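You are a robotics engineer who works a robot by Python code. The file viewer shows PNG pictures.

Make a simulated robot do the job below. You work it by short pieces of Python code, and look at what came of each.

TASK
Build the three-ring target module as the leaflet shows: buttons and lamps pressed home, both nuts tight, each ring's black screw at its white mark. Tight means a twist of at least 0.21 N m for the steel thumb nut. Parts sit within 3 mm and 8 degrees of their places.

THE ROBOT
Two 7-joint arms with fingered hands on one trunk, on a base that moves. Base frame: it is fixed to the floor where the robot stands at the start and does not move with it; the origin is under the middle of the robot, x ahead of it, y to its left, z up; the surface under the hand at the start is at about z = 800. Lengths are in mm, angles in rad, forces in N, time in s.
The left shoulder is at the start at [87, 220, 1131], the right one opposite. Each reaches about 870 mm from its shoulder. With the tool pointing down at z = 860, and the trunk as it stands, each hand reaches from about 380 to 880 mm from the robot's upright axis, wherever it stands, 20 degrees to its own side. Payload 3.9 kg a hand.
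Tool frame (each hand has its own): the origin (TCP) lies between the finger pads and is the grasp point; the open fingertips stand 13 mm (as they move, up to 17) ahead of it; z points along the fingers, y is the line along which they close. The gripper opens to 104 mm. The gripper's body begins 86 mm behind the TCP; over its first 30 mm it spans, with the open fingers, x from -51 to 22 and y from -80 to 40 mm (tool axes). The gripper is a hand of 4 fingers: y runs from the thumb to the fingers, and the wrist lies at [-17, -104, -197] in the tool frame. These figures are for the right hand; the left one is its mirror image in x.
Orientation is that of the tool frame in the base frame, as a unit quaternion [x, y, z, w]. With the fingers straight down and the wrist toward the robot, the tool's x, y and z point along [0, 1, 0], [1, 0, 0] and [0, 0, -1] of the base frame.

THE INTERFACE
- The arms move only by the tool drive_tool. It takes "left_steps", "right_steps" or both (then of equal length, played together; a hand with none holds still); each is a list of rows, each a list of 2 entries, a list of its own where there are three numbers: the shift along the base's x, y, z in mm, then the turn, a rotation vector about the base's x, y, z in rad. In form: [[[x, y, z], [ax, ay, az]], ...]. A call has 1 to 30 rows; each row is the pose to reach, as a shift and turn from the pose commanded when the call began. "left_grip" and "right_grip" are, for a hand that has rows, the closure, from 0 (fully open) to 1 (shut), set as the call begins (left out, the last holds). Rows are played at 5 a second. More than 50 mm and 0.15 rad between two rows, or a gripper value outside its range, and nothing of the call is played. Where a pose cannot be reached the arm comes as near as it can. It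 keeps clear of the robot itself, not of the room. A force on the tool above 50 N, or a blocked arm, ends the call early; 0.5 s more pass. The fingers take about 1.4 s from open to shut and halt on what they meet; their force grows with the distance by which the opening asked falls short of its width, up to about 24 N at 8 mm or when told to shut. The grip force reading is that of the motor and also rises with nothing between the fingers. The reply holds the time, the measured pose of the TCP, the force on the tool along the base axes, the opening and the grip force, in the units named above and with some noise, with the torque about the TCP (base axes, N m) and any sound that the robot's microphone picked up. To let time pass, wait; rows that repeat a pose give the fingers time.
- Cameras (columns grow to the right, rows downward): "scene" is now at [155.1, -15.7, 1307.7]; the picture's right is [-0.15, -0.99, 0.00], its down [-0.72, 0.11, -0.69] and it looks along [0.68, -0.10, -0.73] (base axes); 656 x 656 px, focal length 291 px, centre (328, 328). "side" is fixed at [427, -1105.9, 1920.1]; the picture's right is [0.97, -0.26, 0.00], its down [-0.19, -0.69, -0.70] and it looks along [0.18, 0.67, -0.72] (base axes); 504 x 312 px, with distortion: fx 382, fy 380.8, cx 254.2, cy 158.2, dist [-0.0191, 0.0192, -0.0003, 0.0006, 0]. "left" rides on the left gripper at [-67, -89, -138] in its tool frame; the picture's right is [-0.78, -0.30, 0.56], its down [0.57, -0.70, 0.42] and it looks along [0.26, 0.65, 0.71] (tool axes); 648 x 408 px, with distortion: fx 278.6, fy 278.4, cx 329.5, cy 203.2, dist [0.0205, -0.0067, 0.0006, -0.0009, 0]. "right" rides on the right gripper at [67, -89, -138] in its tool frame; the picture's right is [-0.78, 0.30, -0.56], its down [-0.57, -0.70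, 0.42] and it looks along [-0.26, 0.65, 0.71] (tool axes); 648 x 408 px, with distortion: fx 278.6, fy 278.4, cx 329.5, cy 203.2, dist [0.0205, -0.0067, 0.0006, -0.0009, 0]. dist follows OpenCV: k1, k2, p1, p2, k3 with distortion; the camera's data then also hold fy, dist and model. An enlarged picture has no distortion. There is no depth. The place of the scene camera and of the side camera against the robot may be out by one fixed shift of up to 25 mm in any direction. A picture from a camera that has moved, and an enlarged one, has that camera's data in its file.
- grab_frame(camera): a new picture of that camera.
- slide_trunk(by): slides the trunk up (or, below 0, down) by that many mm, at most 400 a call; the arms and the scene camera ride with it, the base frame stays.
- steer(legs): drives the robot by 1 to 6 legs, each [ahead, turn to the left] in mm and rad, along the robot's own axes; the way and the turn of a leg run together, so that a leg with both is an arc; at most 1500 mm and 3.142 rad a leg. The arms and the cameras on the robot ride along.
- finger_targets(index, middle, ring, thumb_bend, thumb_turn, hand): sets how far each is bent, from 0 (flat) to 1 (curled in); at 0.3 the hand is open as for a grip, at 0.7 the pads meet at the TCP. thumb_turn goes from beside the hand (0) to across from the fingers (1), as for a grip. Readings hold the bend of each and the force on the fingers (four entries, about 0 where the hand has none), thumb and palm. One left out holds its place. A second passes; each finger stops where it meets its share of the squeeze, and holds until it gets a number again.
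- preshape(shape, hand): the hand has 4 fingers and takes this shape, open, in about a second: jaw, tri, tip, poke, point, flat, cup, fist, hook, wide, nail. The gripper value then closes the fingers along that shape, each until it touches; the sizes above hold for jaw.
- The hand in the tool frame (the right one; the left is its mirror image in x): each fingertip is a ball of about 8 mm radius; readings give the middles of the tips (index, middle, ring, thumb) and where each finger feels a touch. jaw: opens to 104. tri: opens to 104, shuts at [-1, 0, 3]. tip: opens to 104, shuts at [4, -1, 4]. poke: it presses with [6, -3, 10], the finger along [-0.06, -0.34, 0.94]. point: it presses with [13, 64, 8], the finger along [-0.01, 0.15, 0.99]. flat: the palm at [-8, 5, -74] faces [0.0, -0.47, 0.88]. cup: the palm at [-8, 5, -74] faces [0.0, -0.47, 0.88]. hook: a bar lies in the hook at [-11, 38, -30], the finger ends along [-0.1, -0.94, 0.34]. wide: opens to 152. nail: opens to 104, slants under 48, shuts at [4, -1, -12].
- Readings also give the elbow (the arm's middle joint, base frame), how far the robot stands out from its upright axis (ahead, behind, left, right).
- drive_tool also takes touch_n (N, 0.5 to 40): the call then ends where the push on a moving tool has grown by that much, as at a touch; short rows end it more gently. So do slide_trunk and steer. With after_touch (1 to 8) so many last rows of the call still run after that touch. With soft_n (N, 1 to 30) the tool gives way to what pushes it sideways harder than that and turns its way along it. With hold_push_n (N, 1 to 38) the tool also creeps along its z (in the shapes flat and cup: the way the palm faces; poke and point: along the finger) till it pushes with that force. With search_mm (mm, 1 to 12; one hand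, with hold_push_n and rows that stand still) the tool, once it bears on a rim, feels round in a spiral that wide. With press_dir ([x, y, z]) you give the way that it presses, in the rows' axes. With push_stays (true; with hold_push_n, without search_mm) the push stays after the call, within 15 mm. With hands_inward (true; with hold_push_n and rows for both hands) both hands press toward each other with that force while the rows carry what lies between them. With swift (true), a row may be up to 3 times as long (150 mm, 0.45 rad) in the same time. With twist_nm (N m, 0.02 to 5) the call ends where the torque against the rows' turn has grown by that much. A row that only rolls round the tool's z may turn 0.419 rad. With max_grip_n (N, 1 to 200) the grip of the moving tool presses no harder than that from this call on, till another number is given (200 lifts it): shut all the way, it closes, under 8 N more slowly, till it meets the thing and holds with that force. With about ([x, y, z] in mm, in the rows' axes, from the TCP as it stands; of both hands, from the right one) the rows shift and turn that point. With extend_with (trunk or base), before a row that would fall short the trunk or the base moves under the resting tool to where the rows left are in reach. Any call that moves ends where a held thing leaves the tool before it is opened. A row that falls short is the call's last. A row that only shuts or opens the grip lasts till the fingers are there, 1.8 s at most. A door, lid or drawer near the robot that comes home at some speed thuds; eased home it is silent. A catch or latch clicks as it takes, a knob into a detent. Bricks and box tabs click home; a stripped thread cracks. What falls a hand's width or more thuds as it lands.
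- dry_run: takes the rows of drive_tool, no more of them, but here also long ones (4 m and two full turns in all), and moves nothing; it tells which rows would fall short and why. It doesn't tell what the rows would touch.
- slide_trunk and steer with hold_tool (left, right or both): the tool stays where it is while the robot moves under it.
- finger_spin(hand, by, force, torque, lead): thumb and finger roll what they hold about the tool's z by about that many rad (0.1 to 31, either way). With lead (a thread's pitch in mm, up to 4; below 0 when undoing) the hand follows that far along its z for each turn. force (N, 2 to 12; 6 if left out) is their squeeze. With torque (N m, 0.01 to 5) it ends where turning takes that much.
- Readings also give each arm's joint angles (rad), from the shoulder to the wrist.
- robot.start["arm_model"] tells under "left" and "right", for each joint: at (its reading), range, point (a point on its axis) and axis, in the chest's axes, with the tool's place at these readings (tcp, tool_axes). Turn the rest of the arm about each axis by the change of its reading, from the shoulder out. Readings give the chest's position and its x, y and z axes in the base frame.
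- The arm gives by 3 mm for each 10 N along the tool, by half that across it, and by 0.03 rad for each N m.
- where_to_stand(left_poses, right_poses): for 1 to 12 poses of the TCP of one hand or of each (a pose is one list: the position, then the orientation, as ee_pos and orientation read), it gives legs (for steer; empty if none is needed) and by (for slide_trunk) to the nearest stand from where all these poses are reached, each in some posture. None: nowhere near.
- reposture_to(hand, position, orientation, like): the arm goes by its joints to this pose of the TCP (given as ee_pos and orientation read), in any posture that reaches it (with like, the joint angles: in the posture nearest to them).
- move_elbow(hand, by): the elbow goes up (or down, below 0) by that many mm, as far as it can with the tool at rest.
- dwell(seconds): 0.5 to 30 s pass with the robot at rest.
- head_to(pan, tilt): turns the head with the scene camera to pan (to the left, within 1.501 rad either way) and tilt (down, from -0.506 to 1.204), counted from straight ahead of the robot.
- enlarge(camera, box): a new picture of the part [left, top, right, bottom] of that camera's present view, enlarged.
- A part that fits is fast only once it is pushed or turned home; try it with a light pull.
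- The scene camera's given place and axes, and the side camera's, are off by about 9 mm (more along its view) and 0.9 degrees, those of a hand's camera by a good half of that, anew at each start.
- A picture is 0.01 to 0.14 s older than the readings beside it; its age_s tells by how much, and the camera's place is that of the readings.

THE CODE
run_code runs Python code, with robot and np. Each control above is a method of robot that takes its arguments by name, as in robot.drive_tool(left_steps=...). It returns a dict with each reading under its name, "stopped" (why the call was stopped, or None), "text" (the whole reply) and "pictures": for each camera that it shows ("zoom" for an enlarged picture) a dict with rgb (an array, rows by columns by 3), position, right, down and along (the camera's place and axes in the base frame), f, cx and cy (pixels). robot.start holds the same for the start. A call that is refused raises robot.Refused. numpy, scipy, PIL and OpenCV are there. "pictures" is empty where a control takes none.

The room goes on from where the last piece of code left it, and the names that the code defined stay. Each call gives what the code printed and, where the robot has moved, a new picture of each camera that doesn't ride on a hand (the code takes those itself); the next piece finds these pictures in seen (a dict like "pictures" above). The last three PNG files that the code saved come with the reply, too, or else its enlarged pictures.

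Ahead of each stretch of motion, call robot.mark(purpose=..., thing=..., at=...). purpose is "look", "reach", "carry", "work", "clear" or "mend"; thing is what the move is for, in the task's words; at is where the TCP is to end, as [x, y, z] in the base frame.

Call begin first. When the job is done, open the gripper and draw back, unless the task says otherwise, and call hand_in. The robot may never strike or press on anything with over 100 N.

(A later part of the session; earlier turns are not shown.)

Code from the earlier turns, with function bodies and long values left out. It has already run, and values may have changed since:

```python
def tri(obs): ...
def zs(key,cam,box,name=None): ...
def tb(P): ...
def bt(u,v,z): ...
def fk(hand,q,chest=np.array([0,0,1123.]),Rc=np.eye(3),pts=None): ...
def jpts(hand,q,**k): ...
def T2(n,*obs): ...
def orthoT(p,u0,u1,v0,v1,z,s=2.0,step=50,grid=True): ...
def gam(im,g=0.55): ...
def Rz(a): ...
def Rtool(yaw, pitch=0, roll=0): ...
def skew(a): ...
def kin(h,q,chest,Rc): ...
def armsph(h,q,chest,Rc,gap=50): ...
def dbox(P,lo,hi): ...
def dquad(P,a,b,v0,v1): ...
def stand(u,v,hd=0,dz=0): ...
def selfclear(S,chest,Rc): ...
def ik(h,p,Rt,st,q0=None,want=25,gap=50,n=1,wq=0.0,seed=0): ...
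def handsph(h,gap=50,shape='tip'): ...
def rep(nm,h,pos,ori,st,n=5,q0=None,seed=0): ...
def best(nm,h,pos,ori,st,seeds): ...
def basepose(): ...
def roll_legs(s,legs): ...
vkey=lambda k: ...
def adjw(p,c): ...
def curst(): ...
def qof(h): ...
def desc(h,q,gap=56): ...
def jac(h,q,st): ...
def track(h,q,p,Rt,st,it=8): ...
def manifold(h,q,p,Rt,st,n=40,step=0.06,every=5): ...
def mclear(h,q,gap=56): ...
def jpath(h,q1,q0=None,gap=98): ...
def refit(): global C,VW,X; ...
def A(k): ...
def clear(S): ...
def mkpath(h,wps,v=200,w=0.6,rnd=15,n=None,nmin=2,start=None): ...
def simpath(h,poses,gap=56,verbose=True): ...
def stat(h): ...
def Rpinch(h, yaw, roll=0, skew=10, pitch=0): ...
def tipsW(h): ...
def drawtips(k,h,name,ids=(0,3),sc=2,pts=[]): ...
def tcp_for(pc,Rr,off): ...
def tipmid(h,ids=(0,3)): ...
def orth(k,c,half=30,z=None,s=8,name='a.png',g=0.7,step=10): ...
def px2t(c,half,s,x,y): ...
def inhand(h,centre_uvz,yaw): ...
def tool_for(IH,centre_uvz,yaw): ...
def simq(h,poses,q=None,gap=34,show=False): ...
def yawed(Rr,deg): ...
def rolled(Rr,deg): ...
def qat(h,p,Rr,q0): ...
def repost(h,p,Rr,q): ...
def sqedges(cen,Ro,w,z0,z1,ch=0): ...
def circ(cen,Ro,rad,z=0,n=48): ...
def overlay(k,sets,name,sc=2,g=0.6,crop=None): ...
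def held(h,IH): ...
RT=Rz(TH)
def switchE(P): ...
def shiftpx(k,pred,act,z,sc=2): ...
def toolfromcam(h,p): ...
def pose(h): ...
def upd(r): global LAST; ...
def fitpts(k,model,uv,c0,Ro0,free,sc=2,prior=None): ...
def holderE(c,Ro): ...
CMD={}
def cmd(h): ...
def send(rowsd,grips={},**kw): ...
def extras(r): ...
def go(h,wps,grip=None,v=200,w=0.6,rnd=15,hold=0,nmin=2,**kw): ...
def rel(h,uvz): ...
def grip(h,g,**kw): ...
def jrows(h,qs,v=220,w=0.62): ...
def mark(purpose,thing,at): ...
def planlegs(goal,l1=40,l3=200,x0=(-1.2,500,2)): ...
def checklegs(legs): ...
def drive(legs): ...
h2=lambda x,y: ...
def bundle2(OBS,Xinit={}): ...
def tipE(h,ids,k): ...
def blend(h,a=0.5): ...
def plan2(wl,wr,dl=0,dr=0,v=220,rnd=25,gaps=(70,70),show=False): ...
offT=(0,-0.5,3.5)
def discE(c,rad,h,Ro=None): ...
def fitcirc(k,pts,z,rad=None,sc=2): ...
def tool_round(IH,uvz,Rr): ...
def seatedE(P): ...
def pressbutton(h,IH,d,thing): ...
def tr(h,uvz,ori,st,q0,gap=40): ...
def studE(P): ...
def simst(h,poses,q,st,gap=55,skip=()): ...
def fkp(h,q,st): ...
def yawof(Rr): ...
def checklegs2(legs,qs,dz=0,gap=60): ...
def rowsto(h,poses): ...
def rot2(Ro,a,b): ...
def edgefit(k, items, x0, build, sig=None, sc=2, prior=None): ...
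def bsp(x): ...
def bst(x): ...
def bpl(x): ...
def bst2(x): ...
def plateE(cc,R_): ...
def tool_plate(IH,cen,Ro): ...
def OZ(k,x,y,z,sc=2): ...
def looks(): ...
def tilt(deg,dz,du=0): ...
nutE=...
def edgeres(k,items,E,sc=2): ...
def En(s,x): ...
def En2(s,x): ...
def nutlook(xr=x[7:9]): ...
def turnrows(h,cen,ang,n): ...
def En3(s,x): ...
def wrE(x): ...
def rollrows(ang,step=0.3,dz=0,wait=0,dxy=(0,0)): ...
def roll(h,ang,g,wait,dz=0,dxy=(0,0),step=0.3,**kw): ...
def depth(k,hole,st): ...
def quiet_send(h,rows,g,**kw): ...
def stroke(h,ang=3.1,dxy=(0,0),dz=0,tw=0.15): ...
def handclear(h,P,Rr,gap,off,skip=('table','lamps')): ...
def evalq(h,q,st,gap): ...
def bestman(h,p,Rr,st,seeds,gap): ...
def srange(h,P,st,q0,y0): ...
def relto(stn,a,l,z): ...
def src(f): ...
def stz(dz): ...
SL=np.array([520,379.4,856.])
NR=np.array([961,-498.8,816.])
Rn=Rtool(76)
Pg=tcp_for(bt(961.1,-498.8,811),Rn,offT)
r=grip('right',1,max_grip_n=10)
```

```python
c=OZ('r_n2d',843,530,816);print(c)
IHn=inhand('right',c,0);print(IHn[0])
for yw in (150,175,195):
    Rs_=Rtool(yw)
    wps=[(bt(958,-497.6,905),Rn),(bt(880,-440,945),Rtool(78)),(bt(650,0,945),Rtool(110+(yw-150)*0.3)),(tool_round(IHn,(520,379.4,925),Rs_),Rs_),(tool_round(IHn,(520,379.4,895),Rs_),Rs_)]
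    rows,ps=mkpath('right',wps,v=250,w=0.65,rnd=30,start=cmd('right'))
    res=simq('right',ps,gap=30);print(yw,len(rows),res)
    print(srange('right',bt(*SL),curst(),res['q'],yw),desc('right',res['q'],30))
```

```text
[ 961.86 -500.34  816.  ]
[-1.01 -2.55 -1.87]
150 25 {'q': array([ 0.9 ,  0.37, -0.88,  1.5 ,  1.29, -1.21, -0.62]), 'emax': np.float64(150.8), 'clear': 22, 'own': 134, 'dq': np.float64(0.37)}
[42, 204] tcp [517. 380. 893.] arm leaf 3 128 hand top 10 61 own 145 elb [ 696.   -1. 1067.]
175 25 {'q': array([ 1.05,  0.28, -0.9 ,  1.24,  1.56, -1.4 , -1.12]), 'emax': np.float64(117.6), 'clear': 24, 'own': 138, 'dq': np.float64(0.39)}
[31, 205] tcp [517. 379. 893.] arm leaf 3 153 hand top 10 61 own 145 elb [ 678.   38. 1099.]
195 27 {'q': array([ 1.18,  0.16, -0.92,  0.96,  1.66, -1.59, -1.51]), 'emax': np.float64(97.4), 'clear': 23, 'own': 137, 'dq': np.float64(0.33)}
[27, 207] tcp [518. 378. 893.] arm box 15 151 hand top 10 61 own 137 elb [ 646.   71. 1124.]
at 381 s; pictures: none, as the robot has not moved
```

```python
for yw in (175,190):
    Rs_=Rtool(yw)
    wps=[(bt(958,-497.6,900),Rn),(bt(915,-400,935),Rtool(80)),(bt(840,-130,935),Rtool(105)),(bt(715,130,930),Rtool(138)),(tool_round(IHn,(530,365,920),Rs_),Rs_),(tool_round(IHn,(520,379.4,893),Rs_),Rs_)]
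    rows,ps=mkpath('right',wps,v=245,w=0.65,rnd=25,start=cmd('right'))
    res=simq('right',ps,gap=30,show=(yw==190));print(yw,len(rows),res)
    print(srange('right',bt(*SL),curst(),res['q'],yw),desc('right',res['q'],30))
d=robot.dry_run(right_steps=rows);print(d['text'])
```

```text
175 25 {'q': array([ 1.04,  0.28, -0.89,  1.23,  1.55, -1.4 , -1.13]), 'emax': np.float64(0.0), 'clear': 23, 'own': 144, 'dq': np.float64(0.26)}
[37, 205] tcp [517. 379. 891.] arm leaf 3 153 hand top 10 59 own 144 elb [ 677.   38. 1097.]
[-0.62  1.01  0.93  0.78  1.73 -1.54 -1.71] tcp [ 961. -498.  833.] arm wall 12 44 hand rec 9 23 own 236 elb [ 661. -422. 1115.]
[-0.72  0.99  1.    0.93  1.77 -1.57 -1.61] tcp [ 959. -497.  870.] arm wall 12 53 hand rec 10 30 own 231 elb [ 643. -438. 1125.]
[-0.83  0.94  1.07  1.15  1.81 -1.57 -1.49] tcp [ 950. -479.  903.] arm wall 11 68 hand rec 10 51 own 221 elb [ 617. -453. 1132.]
[-0.91  0.85  1.09  1.41  1.83 -1.54 -1.37] tcp [ 933. -442.  920.] arm wall 15 85 hand rec 10 63 own 205 elb [ 586. -464. 1131.]
[-0.95  0.79  1.1   1.63  1.84 -1.51 -1.27] tcp [ 917. -400.  932.] arm wall 15 99 hand rec 10 74 own 193 elb [ 565. -469. 1130.]
[-0.97  0.76  1.08  1.78  1.83 -1.48 -1.2 ] tcp [ 903. -356.  935.] arm wall 14 105 hand rec 10 77 own 187 elb [ 556. -470. 1127.]
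[-0.97  0.75  1.03  1.91  1.82 -1.45 -1.15] tcp [ 890. -311.  935.] arm wall 14 109 hand rec 10 77 own 186 elb [ 555. -469. 1125.]
[-0.95  0.77  0.98  2.02  1.81 -1.42 -1.1 ] tcp [ 878. -266.  935.] arm wall 14 113 hand rec 10 77 own 189 elb [ 560. -467. 1123.]
[-0.93  0.8   0.92  2.1   1.79 -1.39 -1.05] tcp [ 865. -221.  935.] arm wall 14 118 hand r3 13 77 own 195 elb [ 571. -464. 1121.]
[-0.89  0.84  0.85  2.17  1.76 -1.36 -0.99] tcp [ 853. -176.  935.] arm wall 14 122 hand r3 13 76 own 204 elb [ 588. -459. 1120.]
[-0.84  0.91  0.77  2.23  1.74 -1.33 -0.94] tcp [ 839. -132.  935.] arm wall 14 128 hand r3 10 75 own 215 elb [ 609. -451. 1119.]
[-0.77  0.98  0.68  2.27  1.72 -1.3  -0.89] tcp [820. -89. 934.] arm wall 14 138 hand r3 10 74 own 226 elb [ 633. -441. 1120.]
[-0.68  1.06  0.56  2.3   1.7  -1.26 -0.85] tcp [800. -47. 933.] arm leaf 15 116 hand leaf 15 41 own 238 elb [ 661. -425. 1122.]
[-0.54  1.15  0.41  2.31  1.69 -1.22 -0.81] tcp [780.  -5. 933.] arm leaf 15 79 hand leaf 15 27 own 249 elb [ 693. -403. 1126.]
[-0.36  1.24  0.21  2.3   1.69 -1.18 -0.77] tcp [759.  38. 932.] arm leaf 15 54 hand leaf 17 37 own 254 elb [ 726. -372. 1132.]
[-0.11  1.28 -0.03  2.27  1.68 -1.16 -0.75] tcp [739.  80. 931.] arm leaf 14 48 hand leaf 10 48 own 250 elb [ 754. -334. 1132.]
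[ 0.14  1.23 -0.25  2.21  1.66 -1.19 -0.73] tcp [718. 120. 930.] arm leaf 14 53 hand leaf 10 64 own 249 elb [ 773. -289. 1121.]
[ 0.33  1.13 -0.41  2.15  1.63 -1.25 -0.75] tcp [694. 156. 929.] arm leaf 14 67 hand leaf 9 82 own 239 elb [ 781. -245. 1104.]
[ 0.47  1.01 -0.52  2.08  1.61 -1.32 -0.8 ] tcp [669. 188. 927.] arm leaf 14 84 hand top 13 96 own 224 elb [ 782. -200. 1091.]
[ 0.6   0.9  -0.62  1.98  1.6  -1.37 -0.85] tcp [643. 220. 925.] arm leaf 14 102 hand top 10 94 own 210 elb [ 778. -154. 1083.]
[ 0.72  0.77 -0.7   1.86  1.6  -1.43 -0.93] tcp [618. 251. 924.] arm leaf 5 94 hand top 10 92 own 195 elb [ 768. -107. 1081.]
[ 0.83  0.64 -0.76  1.72  1.61 -1.47 -1.01] tcp [592. 283. 922.] arm leaf 4 104 hand top 10 90 own 181 elb [ 752.  -61. 1084.]
[ 0.94  0.51 -0.82  1.54  1.62 -1.52 -1.12] tcp [566. 315. 921.] arm leaf 3 118 hand top 10 89 own 168 elb [ 729.  -16. 1092.]
[ 1.04  0.36 -0.86  1.33  1.64 -1.56 -1.25] tcp [541. 347. 917.] arm leaf 3 140 hand top 10 85 own 155 elb [ 698.   26. 1105.]
[ 1.11  0.25 -0.89  1.14  1.63 -1.56 -1.36] tcp [525. 369. 903.] arm box 15 165 hand top 10 71 own 144 elb [ 669.   52. 1113.]
[ 1.13  0.19 -0.9   1.03  1.63 -1.55 -1.41] tcp [518. 378. 891.] arm box 15 151 hand top 10 59 own 138 elb [ 654.   63. 1115.]
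190 26 {'q': array([ 1.13,  0.19, -0.9 ,  1.03,  1.63, -1.55, -1.41]), 'emax': np.float64(0.0), 'clear': 23, 'own': 138, 'dq': np.float64(0.26)}
[34, 202] tcp [518. 378. 891.] arm box 15 151 hand top 10 59 own 138 elb [ 654.   63. 1115.]
every row is in reach
right fingertips at the last pose, as now bent (base frame): [[550.0, 287.0, 886.0], [551.0, 306.0, 886.0], [576.0, 325.0, 945.0], [592.0, 296.0, 887.0]]
at 381 s; pictures: scene, side
```

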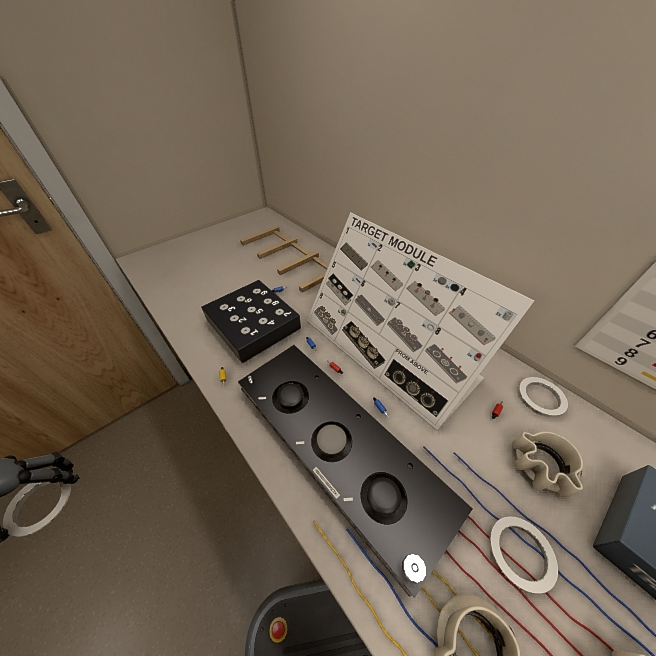

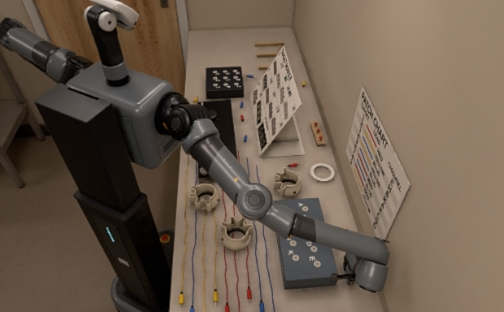

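```python
yw=180;Rs_=Rtool(yw)
wps=[(bt(958,-497.6,900),Rn),(bt(915,-400,935),Rtool(80)),(bt(815,-125,930),Rtool(108)),(bt(685,95,925),Rtool(140)),(tool_round(IHn,(530,360,918),Rs_),Rs_),(tool_round(IHn,(520,379.4,890),Rs_),Rs_)]
rows,ps=mkpath('right',wps,v=245,w=0.65,rnd=25,start=cmd('right'))
print(simq('right',ps[:8],gap=30),simq('right',ps,gap=30))
q=qof('right');cl=[]
for p_ in ps:
    q,e=track('right',q,*p_,curst(),4);cl.append((evalq('right',q,curst(),30)[:2],round(q[3],2)))
print(cl[8:20])
d=robot.dry_run(right_steps=rows);print(d['text'][:60])
if 'every row' in d['text']:
    mark('carry','second thumb nut',ps[-1][0])
    r=send({'right':rows})
    zs('r_n2e','right',[215,190,355,330])
    overlay('r_n2e',[nutE(*held('right',IHn)),studE(bt(*SL))],'a.png')
```

```text
{'q': array([-0.97,  0.74,  0.99,  2.04,  1.81, -1.43, -1.12]), 'emax': np.float64(0.0), 'clear': 23, 'own': 183, 'dq': np.float64(0.26)} {'q': array([ 1.07,  0.25, -0.89,  1.17,  1.58, -1.45, -1.23]), 'emax': np.float64(0.0), 'clear': 23, 'own': 141, 'dq': np.float64(0.27)}
[((74, 'rec'), np.float64(2.14)), ((72, 'r3'), np.float64(2.22)), ((70, 'r3'), np.float64(2.28)), ((69, 'r3'), np.float64(2.33)), ((60, 'leaf'), np.float64(2.37)), ((53, 'leaf'), np.float64(2.39)), ((62, 'leaf'), np.float64(2.39)), ((73, 'leaf'), np.float64(2.37)), ((79, 'leaf'), np.float64(2.33)), ((92, 'top'), np.float64(2.26)), ((90, 'top'), np.float64(2.16)), ((89, 'top'), np.float64(2.03))]
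every row is in reach
right fingertips at the last pose, as 
right t 387.0 stopped None tcp [518.76 379.01 888.09] yaw -180.0 F [-0.9, -0.6, -1.1] T [0.05, 0.02, -0.04] gap 23.0 gf 10.0 [5.1, 4.1, 0.0, 0.0, 8.4, 0.1]
  q [ 1.03  0.2  -0.81  1.15  1.48 -1.5  -1.23] rm box 15 151 hand top 10 56 own 133 elb [ 659.   46. 1089.]
  off cmd [ 1.31  0.62 -0.03] [-0.   -0.29  0.03]
   left_touch : [[-10.6, 46.0, 2.7], [10.4, 46.7, 3.9], None, [-0.1, -45.2, 1.7]]
   right_touch : [[6.8, 12.8, 4.3], [-8.6, 13.4, 2.7], None, [-1.2, -16.2, 3.5]]
   stops so far : 1
at 387 s; pictures: scene, side, a.png
```

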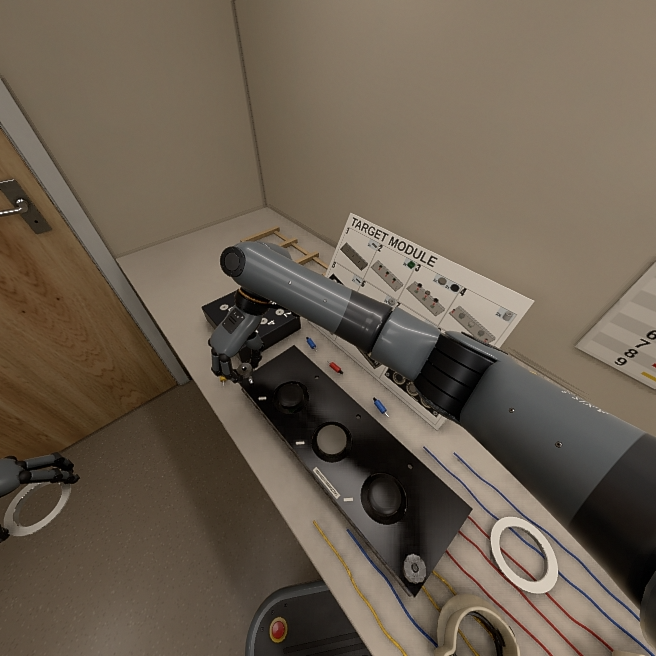

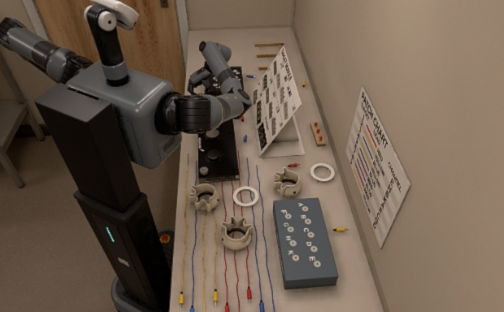

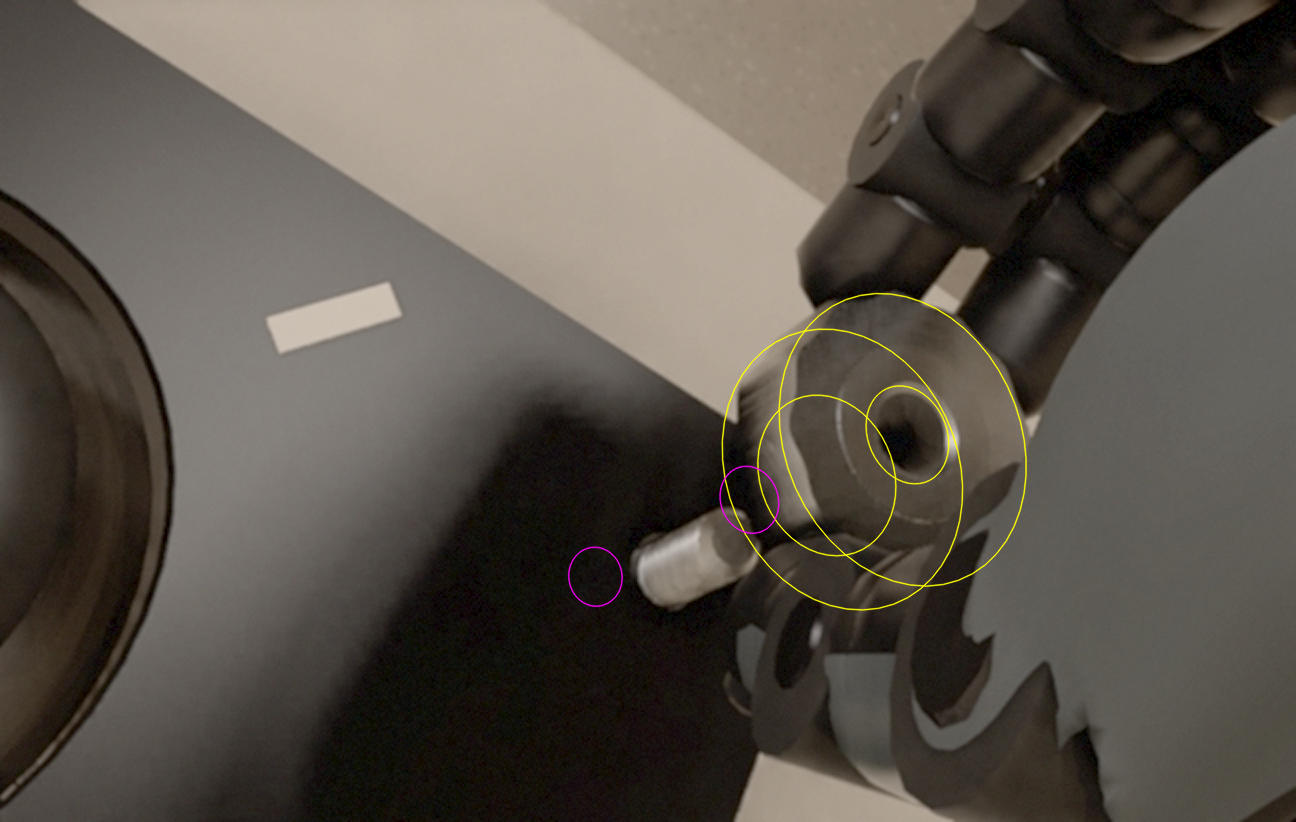

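```python
zs('r_n2f','right',[280,235,350,305])
overlay('r_n2f',[],'a.png',g=0.5)
zs('sc_n2f','scene',[215,345,275,405])
overlay('sc_n2f',[nutE(*held('right',IHn)),studE(bt(*SL))],'b.png',g=0.55)
```

```text
at 387 s; pictures: a.png, b.png
```

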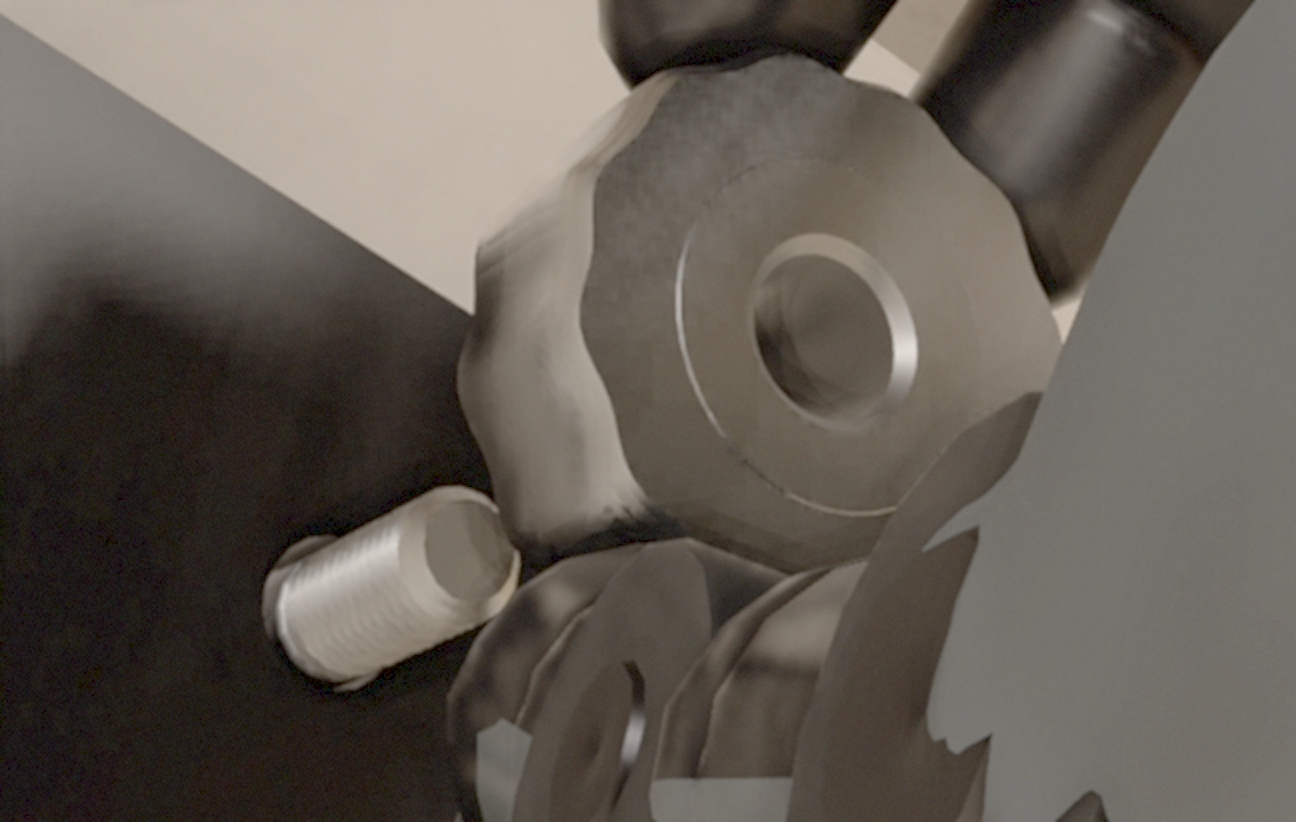

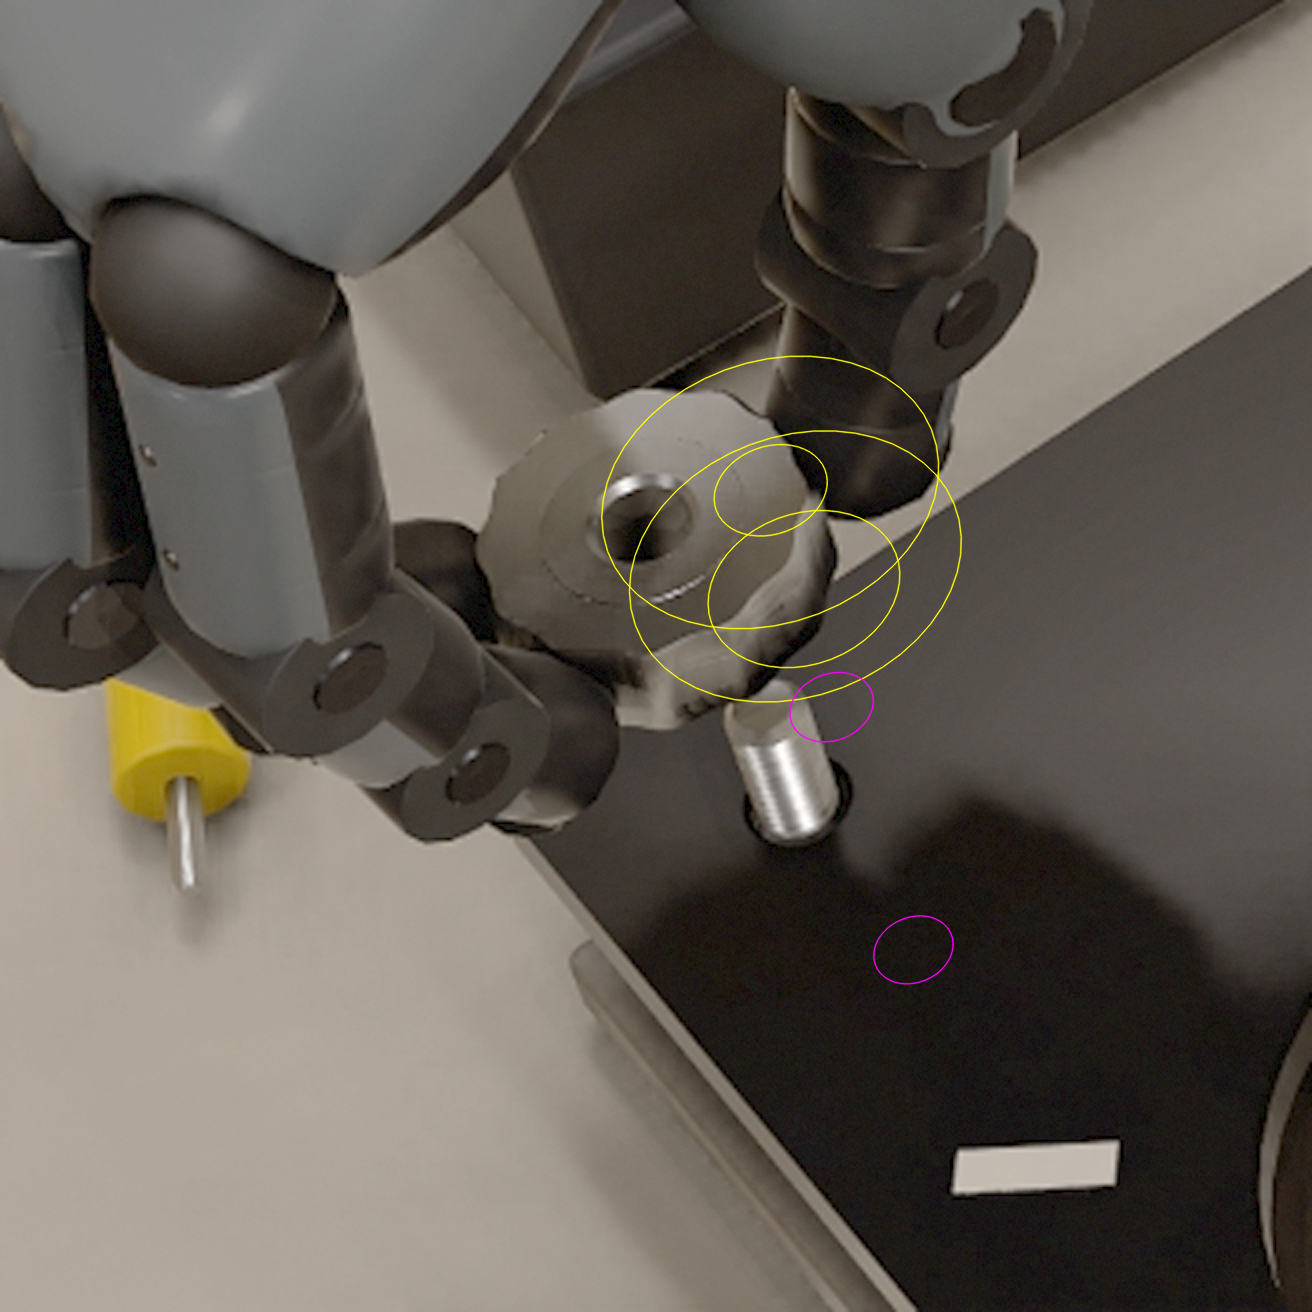

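```python
def twoview(views,zs_,zr):
    S=[OZ(k,*s,zs_) for k,s,n in views]
    for z in zr:
        print(z,[np.round(OZ(k,*n,z)[:2]-S[i][:2],2) for i,(k,s,n) in enumerate(views)])
    print(S)
twoview([('r_n2f',(464,550),(834,332)),('sc_n2f',(765,712),(641,519))],856,np.arange(885,895,1.0))
print(tb(held('right',IHn)[0]))
print(OZ('r_n2f',322,612,839),OZ('sc_n2f',797,802,839))
```

```text
885.0 [array([-8.29,  4.03]), array([-3.21,  5.87])]
886.0 [array([-7.66,  3.54]), array([-3.43,  5.11])]
887.0 [array([-7.04,  3.05]), array([-3.65,  4.35])]
888.0 [array([-6.42,  2.57]), array([-3.87,  3.59])]
889.0 [array([-5.8 ,  2.08]), array([-4.09,  2.82])]
890.0 [array([-5.18,  1.59]), array([-4.31,  2.06])]
891.0 [array([-4.56,  1.1 ]), array([-4.53,  1.3 ])]
892.0 [array([-3.93,  0.62]), array([-4.75,  0.53])]
893.0 [array([-3.31,  0.13]), array([-4.97, -0.23])]
894.0 [array([-2.69, -0.36]), array([-5.19, -0.99])]
[array([525.59, 379.31, 856.  ]), array([514.89, 383.23, 856.  ])]
[521.3  380.02 889.98]
[526.02 378.62 839.  ] [515.16 384.02 839.  ]
at 387 s; pictures: none, as the robot has not moved
```

```python
blend('right',0.0)
r=go('right',[(rel('right',(4.6,-1.2,-15)),None)],v=60,touch_n=2.5)
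zs('r_n2g','right',[280,235,350,305]);overlay('r_n2g',[],'a.png',g=0.5)
zs('sc_n2g','scene',[215,345,275,405]);overlay('sc_n2g',[],'b.png',g=0.55)
```

```text
right t 388.3 stopped None tcp [520.72 377.2  872.66] yaw 179.8 F [0.8, 0.0, -1.0] T [0.02, 0.02, 0.05] gap 23.0 gf 10.4 [5.1, 4.1, 0.0, 0.1, 8.3, 0.1]
  q [ 1.01  0.19 -0.81  1.13  1.48 -1.49 -1.26] rm box 15 137 hand top 10 41 own 131 elb [ 657.   44. 1085.]
  off cmd [-1.33  0.01 -0.46] [ 0.1  -0.12 -0.18]
   left_touch : [[-11.0, 45.7, 3.5], [10.1, 46.5, 4.1], None, [0.0, -46.7, 0.9]]
   right_touch : [[6.3, 12.6, 3.5], [-9.8, 13.9, 3.5], None, [-1.4, -16.0, 2.1]]
   stops so far : 1
at 388 s; pictures: scene, side, a.png, b.png
```

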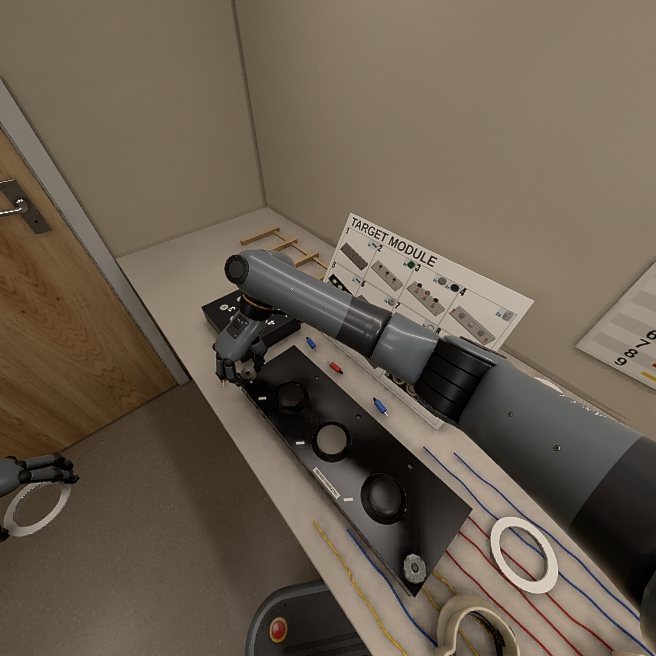

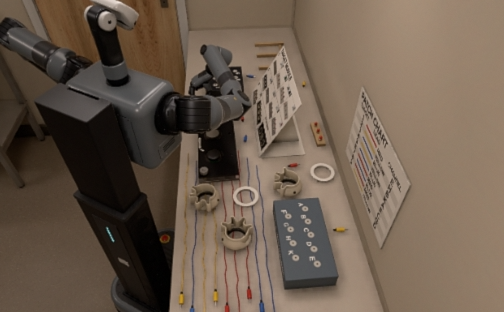

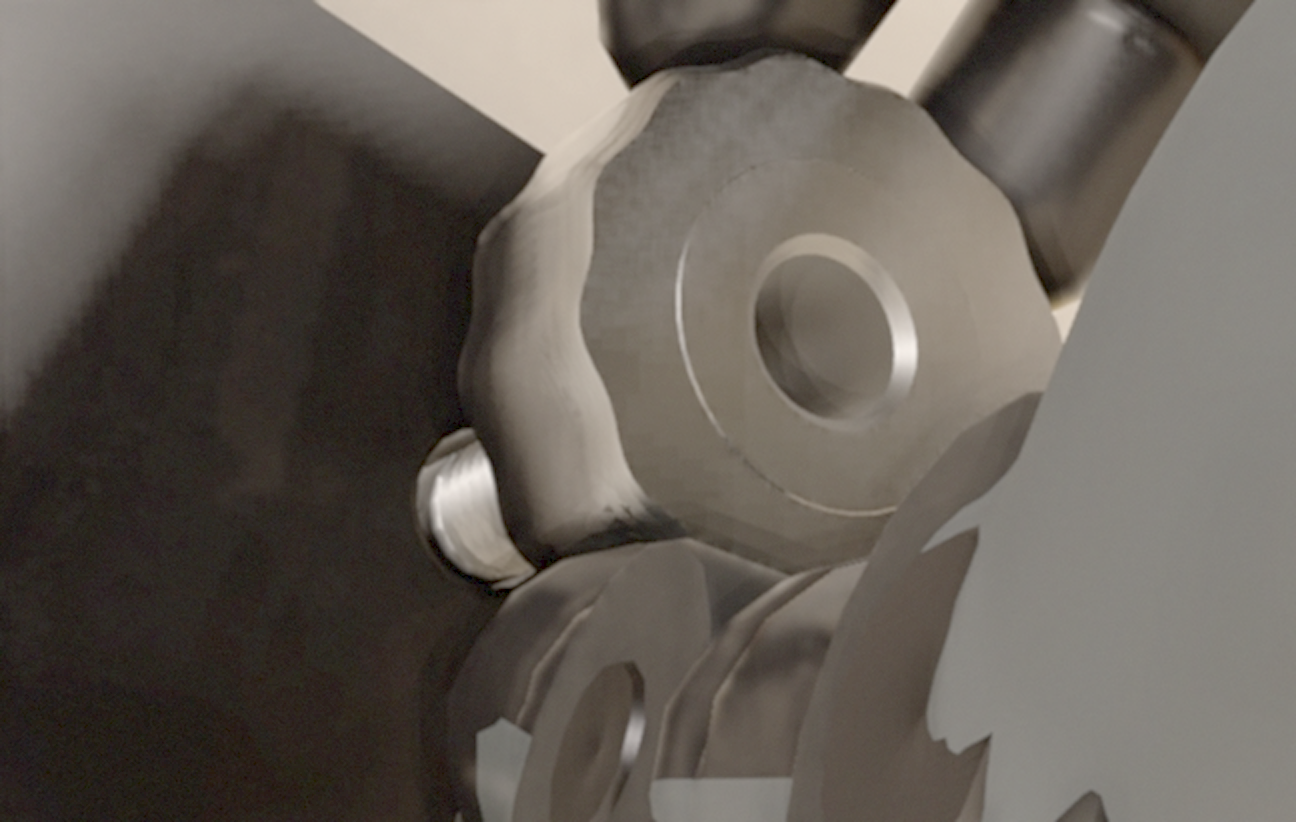

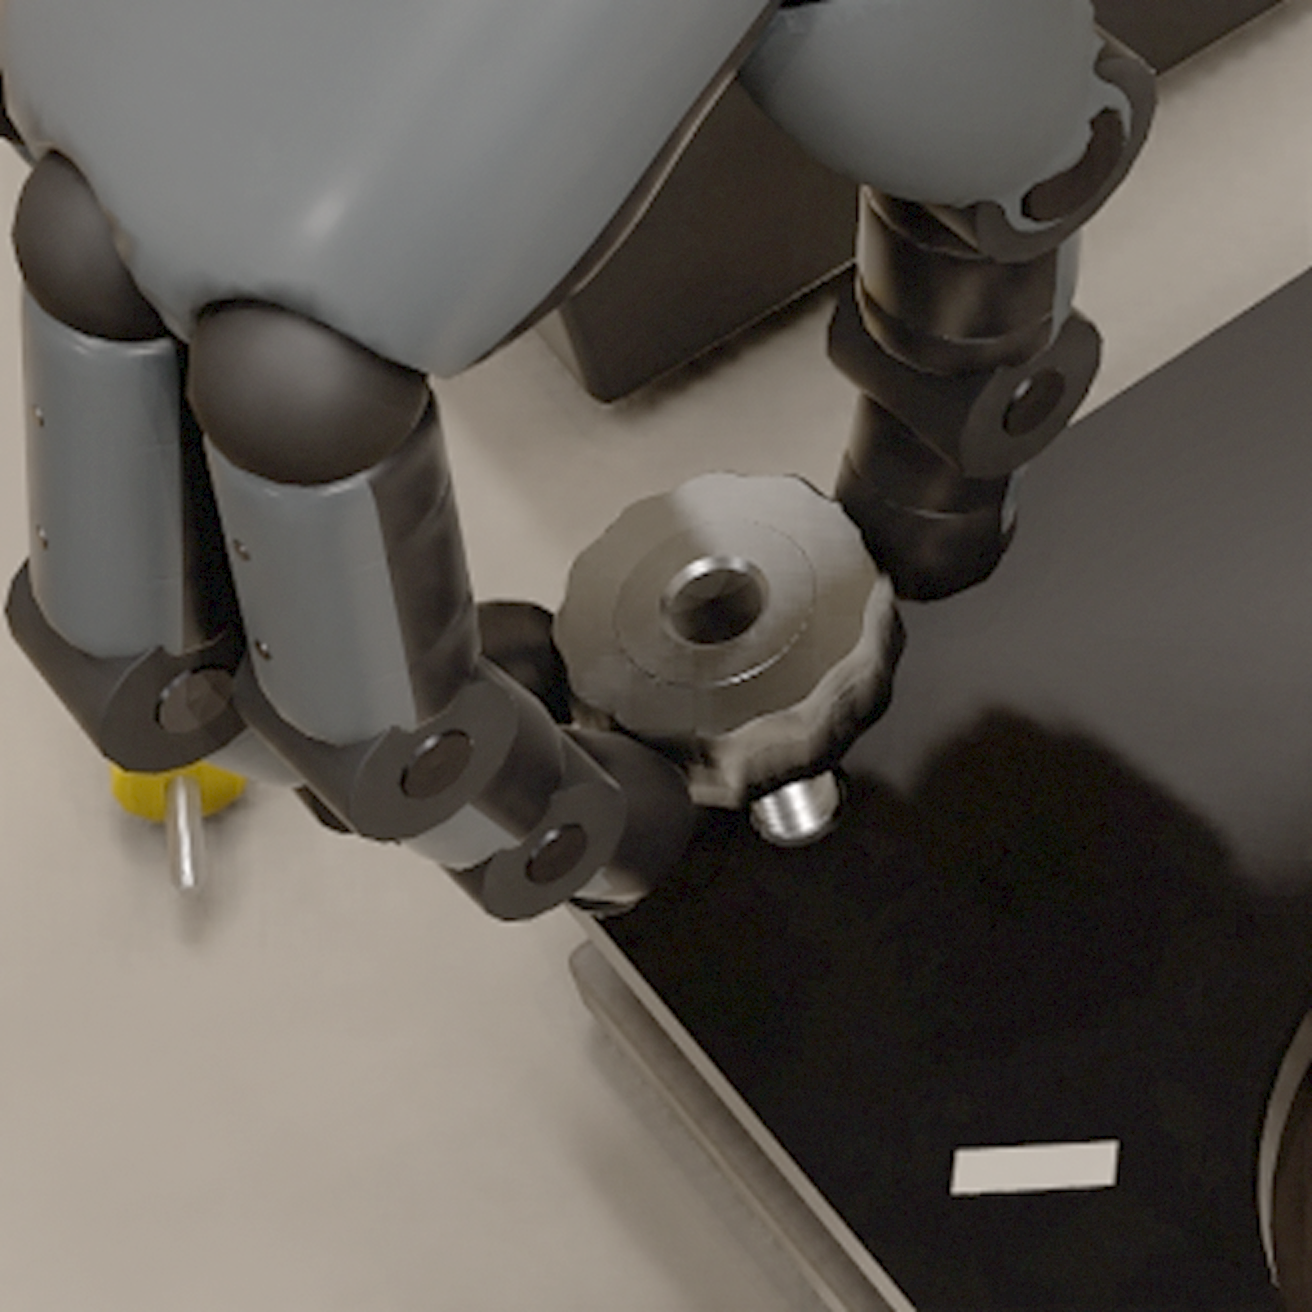

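```python
dh=OZ('r_n2g',478,508,839)-OZ('r_n2f',322,612,839);print(dh)
Sr=OZ('r_n2f',464,550,856)+dh;Ss=OZ('sc_n2g',765,712,856)
for z in np.arange(873,879,1.0): print(z,OZ('r_n2g',834,332,z)[:2]-Sr[:2],OZ('sc_n2g',713,600,z)[:2]-Ss[:2])
print(tb(held('right',IHn)[0]))
```

```text
[-2.01 -0.69  0.  ]
873.0 [-2.15  1.23] [-0.47  2.21]
874.0 [-1.53  0.73] [-0.69  1.47]
875.0 [-0.9   0.24] [-0.91  0.73]
876.0 [-0.28 -0.25] [-1.13 -0.01]
877.0 [ 0.35 -0.74] [-1.35 -0.74]
878.0 [ 0.97 -1.23] [-1.57 -1.48]
[523.27 378.2  874.54]
at 388 s; pictures: none, as the robot has not moved
```

```python
rows=[[list(map(float,bt(0.8,-0.4,dz))),[0,0,0]] for dz in (-1,-3,-5.5,-8,-10.5,-13,-15,-17)]
r=send({'right':rows},touch_n=3)
print(tb(held('right',IHn)[0]))
zs('sc_n2h','scene',[215,345,275,405]);overlay('sc_n2h',[],'b.png',g=0.55)
```

```text
right t 390.6 stopped stopped in row 8 (right hand): the force on the tool changed by as much as was asked; the commanded pose now lies on the row's line, as far along as the tool got tcp [521.97 378.05 858.59] yaw 179.9 F [-1.1, 2.5, -0.3] T [0.0, 0.03, 0.03] gap 23.6 gf 9.7 [5.8, 4.5, 0.1, 0.0, 8.5, 0.0]
  q [ 1.    0.18 -0.82  1.09  1.47 -1.47 -1.29] rm box 15 124 hand top 10 27 own 129 elb [ 653.   44. 1082.]
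   left_touch : [[-10.9, 46.1, 2.9], [9.2, 45.6, 3.8], None, [0.0, -46.1, 2.1]]
   right_touch : [[5.8, 13.1, 3.8], [-7.2, 12.9, 3.6], None, [-0.1, -15.8, 3.0]]
   stops so far : 1
[524.52 379.05 860.46]
at 391 s; pictures: scene, side, b.png
```

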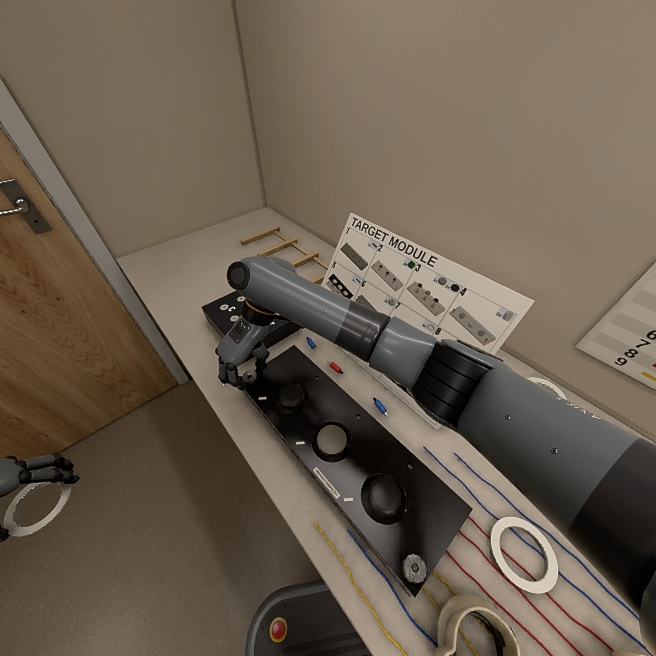

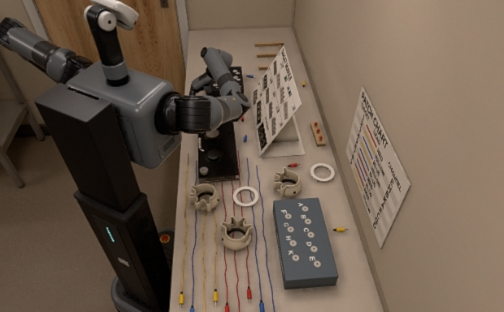

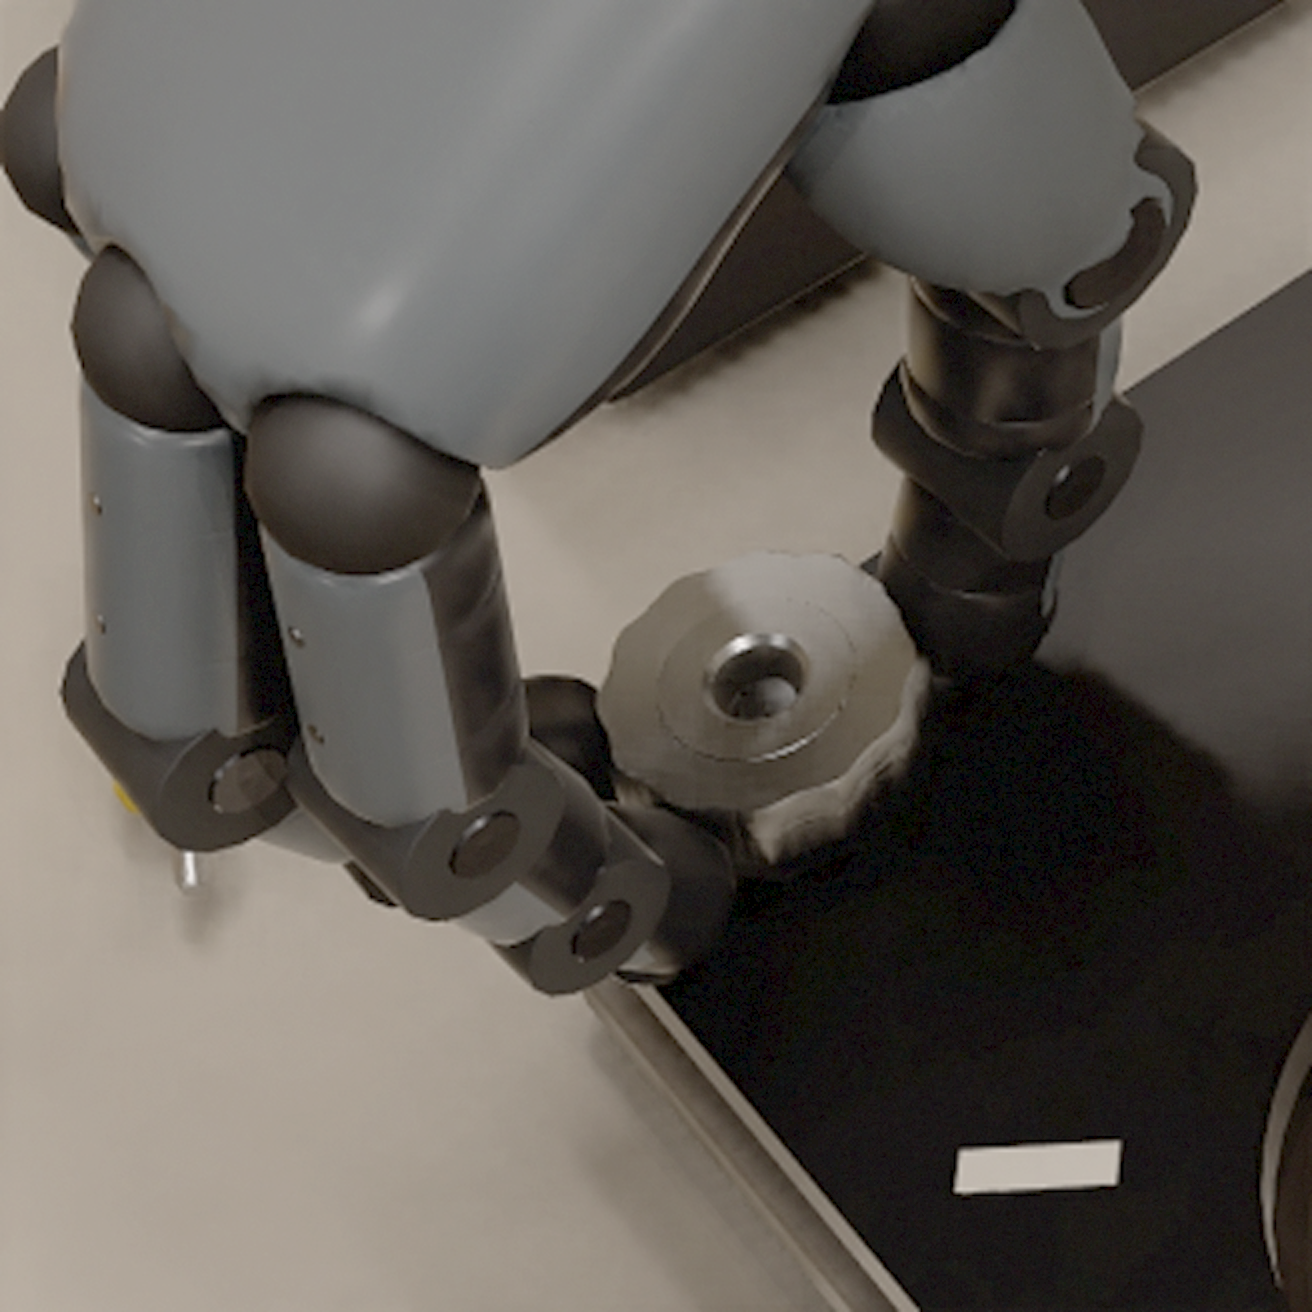

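```python
for ang in (2.4,2.6,2.8,3.0):
    d=robot.dry_run(right_steps=rollrows(ang,0.3));print(ang,d['text'].split('\n')[0][:300])
for ang in (0.35,0.5,0.7):
    d=robot.dry_run(right_steps=rollrows(-ang,0.3));print(-ang,d['text'].split('\n')[0][:300])
print(srange('right',pose('right')[0],curst(),qof('right'),180))
ps=[(pose('right')[0],Rtool(y)) for y in np.arange(180,19,-10)]
print(simq('right',ps,gap=45,show=True))
```

```text
2.4 every row is in reach
2.6 every row is in reach
2.8 every row is in reach
3.0 every row is in reach
-0.35 every row is in reach
-0.5 every row is in reach
-0.7 right hand would fall short: row 3, 4 (row 3: the arm is stretched; short by 1.0 mm and 0.052 rad; the last pose is in reach with the trunk moved by -50.0 mm; with extend_with the robot looks for a place from which the rows are in reach)
[60, 204]
[ 1.    0.18 -0.82  1.1   1.47 -1.47 -1.29] tcp [522. 378. 859.] arm box 15 124 hand top 10 27 own 129 elb [ 653.   44. 1081.]
[ 0.93  0.23 -0.82  1.23  1.41 -1.38 -1.1 ] tcp [522. 378. 859.] arm box 15 129 hand top 10 27 own 130 elb [ 665.   26. 1067.]
[ 0.87  0.27 -0.82  1.34  1.32 -1.3  -0.9 ] tcp [522. 378. 859.] arm top 15 129 hand top 10 27 own 130 elb [ 673.    9. 1055.]
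[ 0.82  0.31 -0.83  1.44  1.22 -1.22 -0.7 ] tcp [522. 378. 859.] arm top 15 129 hand top 10 27 own 130 elb [ 679.   -7. 1044.]
[ 0.76  0.33 -0.85  1.53  1.08 -1.16 -0.48] tcp [522. 378. 859.] arm top 15 129 hand top 10 27 own 129 elb [ 681.  -21. 1034.]
[ 0.72  0.34 -0.86  1.6   0.93 -1.13 -0.26] tcp [522. 378. 859.] arm r3 3 126 hand top 10 27 own 126 elb [ 680.  -33. 1024.]
[ 0.67  0.33 -0.87  1.64  0.76 -1.12 -0.04] tcp [522. 378. 859.] arm r3 3 118 hand top 10 27 own 120 elb [ 674.  -42. 1014.]
[ 0.63  0.31 -0.88  1.67  0.59 -1.13  0.17] tcp [522. 378. 859.] arm r3 3 114 hand top 10 27 own 113 elb [ 665.  -49. 1004.]
[ 0.59  0.27 -0.89  1.68  0.43 -1.17  0.36] tcp [522. 378. 859.] arm top 3 105 hand top 10 27 own 103 elb [653. -52. 995.]
[ 0.56  0.23 -0.9   1.68  0.27 -1.23  0.54] tcp [522. 378. 859.] arm top 3 97 hand top 10 27 own 91 elb [640. -53. 987.]
[ 0.54  0.18 -0.91  1.66  0.13 -1.29  0.71] tcp [522. 378. 859.] arm r1 3 86 hand top 10 27 own 80 elb [624. -52. 981.]
[ 0.53  0.12 -0.91  1.62  0.01 -1.37  0.87] tcp [522. 378. 859.] arm r1 3 79 hand top 10 27 own 68 elb [609. -47. 977.]
[ 0.52  0.06 -0.92  1.57 -0.09 -1.45  1.02] tcp [522. 378. 859.] arm r1 3 76 hand top 10 27 own 56 elb [593. -41. 976.]
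[ 0.53  0.   -0.91  1.51 -0.17 -1.53  1.16] tcp [522. 378. 859.] arm r1 3 79 hand top 10 27 own 46 elb [577. -32. 977.]
[ 0.54 -0.06 -0.9   1.43 -0.24 -1.61  1.3 ] tcp [522. 378. 859.] arm r1 3 86 hand top 10 27 own 37 elb [561. -22. 980.]
[ 0.56 -0.13 -0.88  1.35 -0.29 -1.69  1.44] tcp [522. 378. 859.] arm top 5 90 hand top 10 27 own 31 elb [545. -11. 986.]
[ 0.59 -0.2  -0.85  1.25 -0.32 -1.77  1.57] tcp [522. 378. 859.] arm top 5 96 hand top 10 28 own 29 elb [530.   1. 994.]
{'q': array([ 0.59, -0.2 , -0.85,  1.25, -0.32, -1.77,  1.57]), 'emax': np.float64(0.0), 'clear': 27, 'own': 29, 'dq': np.float64(0.22)}
at 391 s; pictures: scene, side
```

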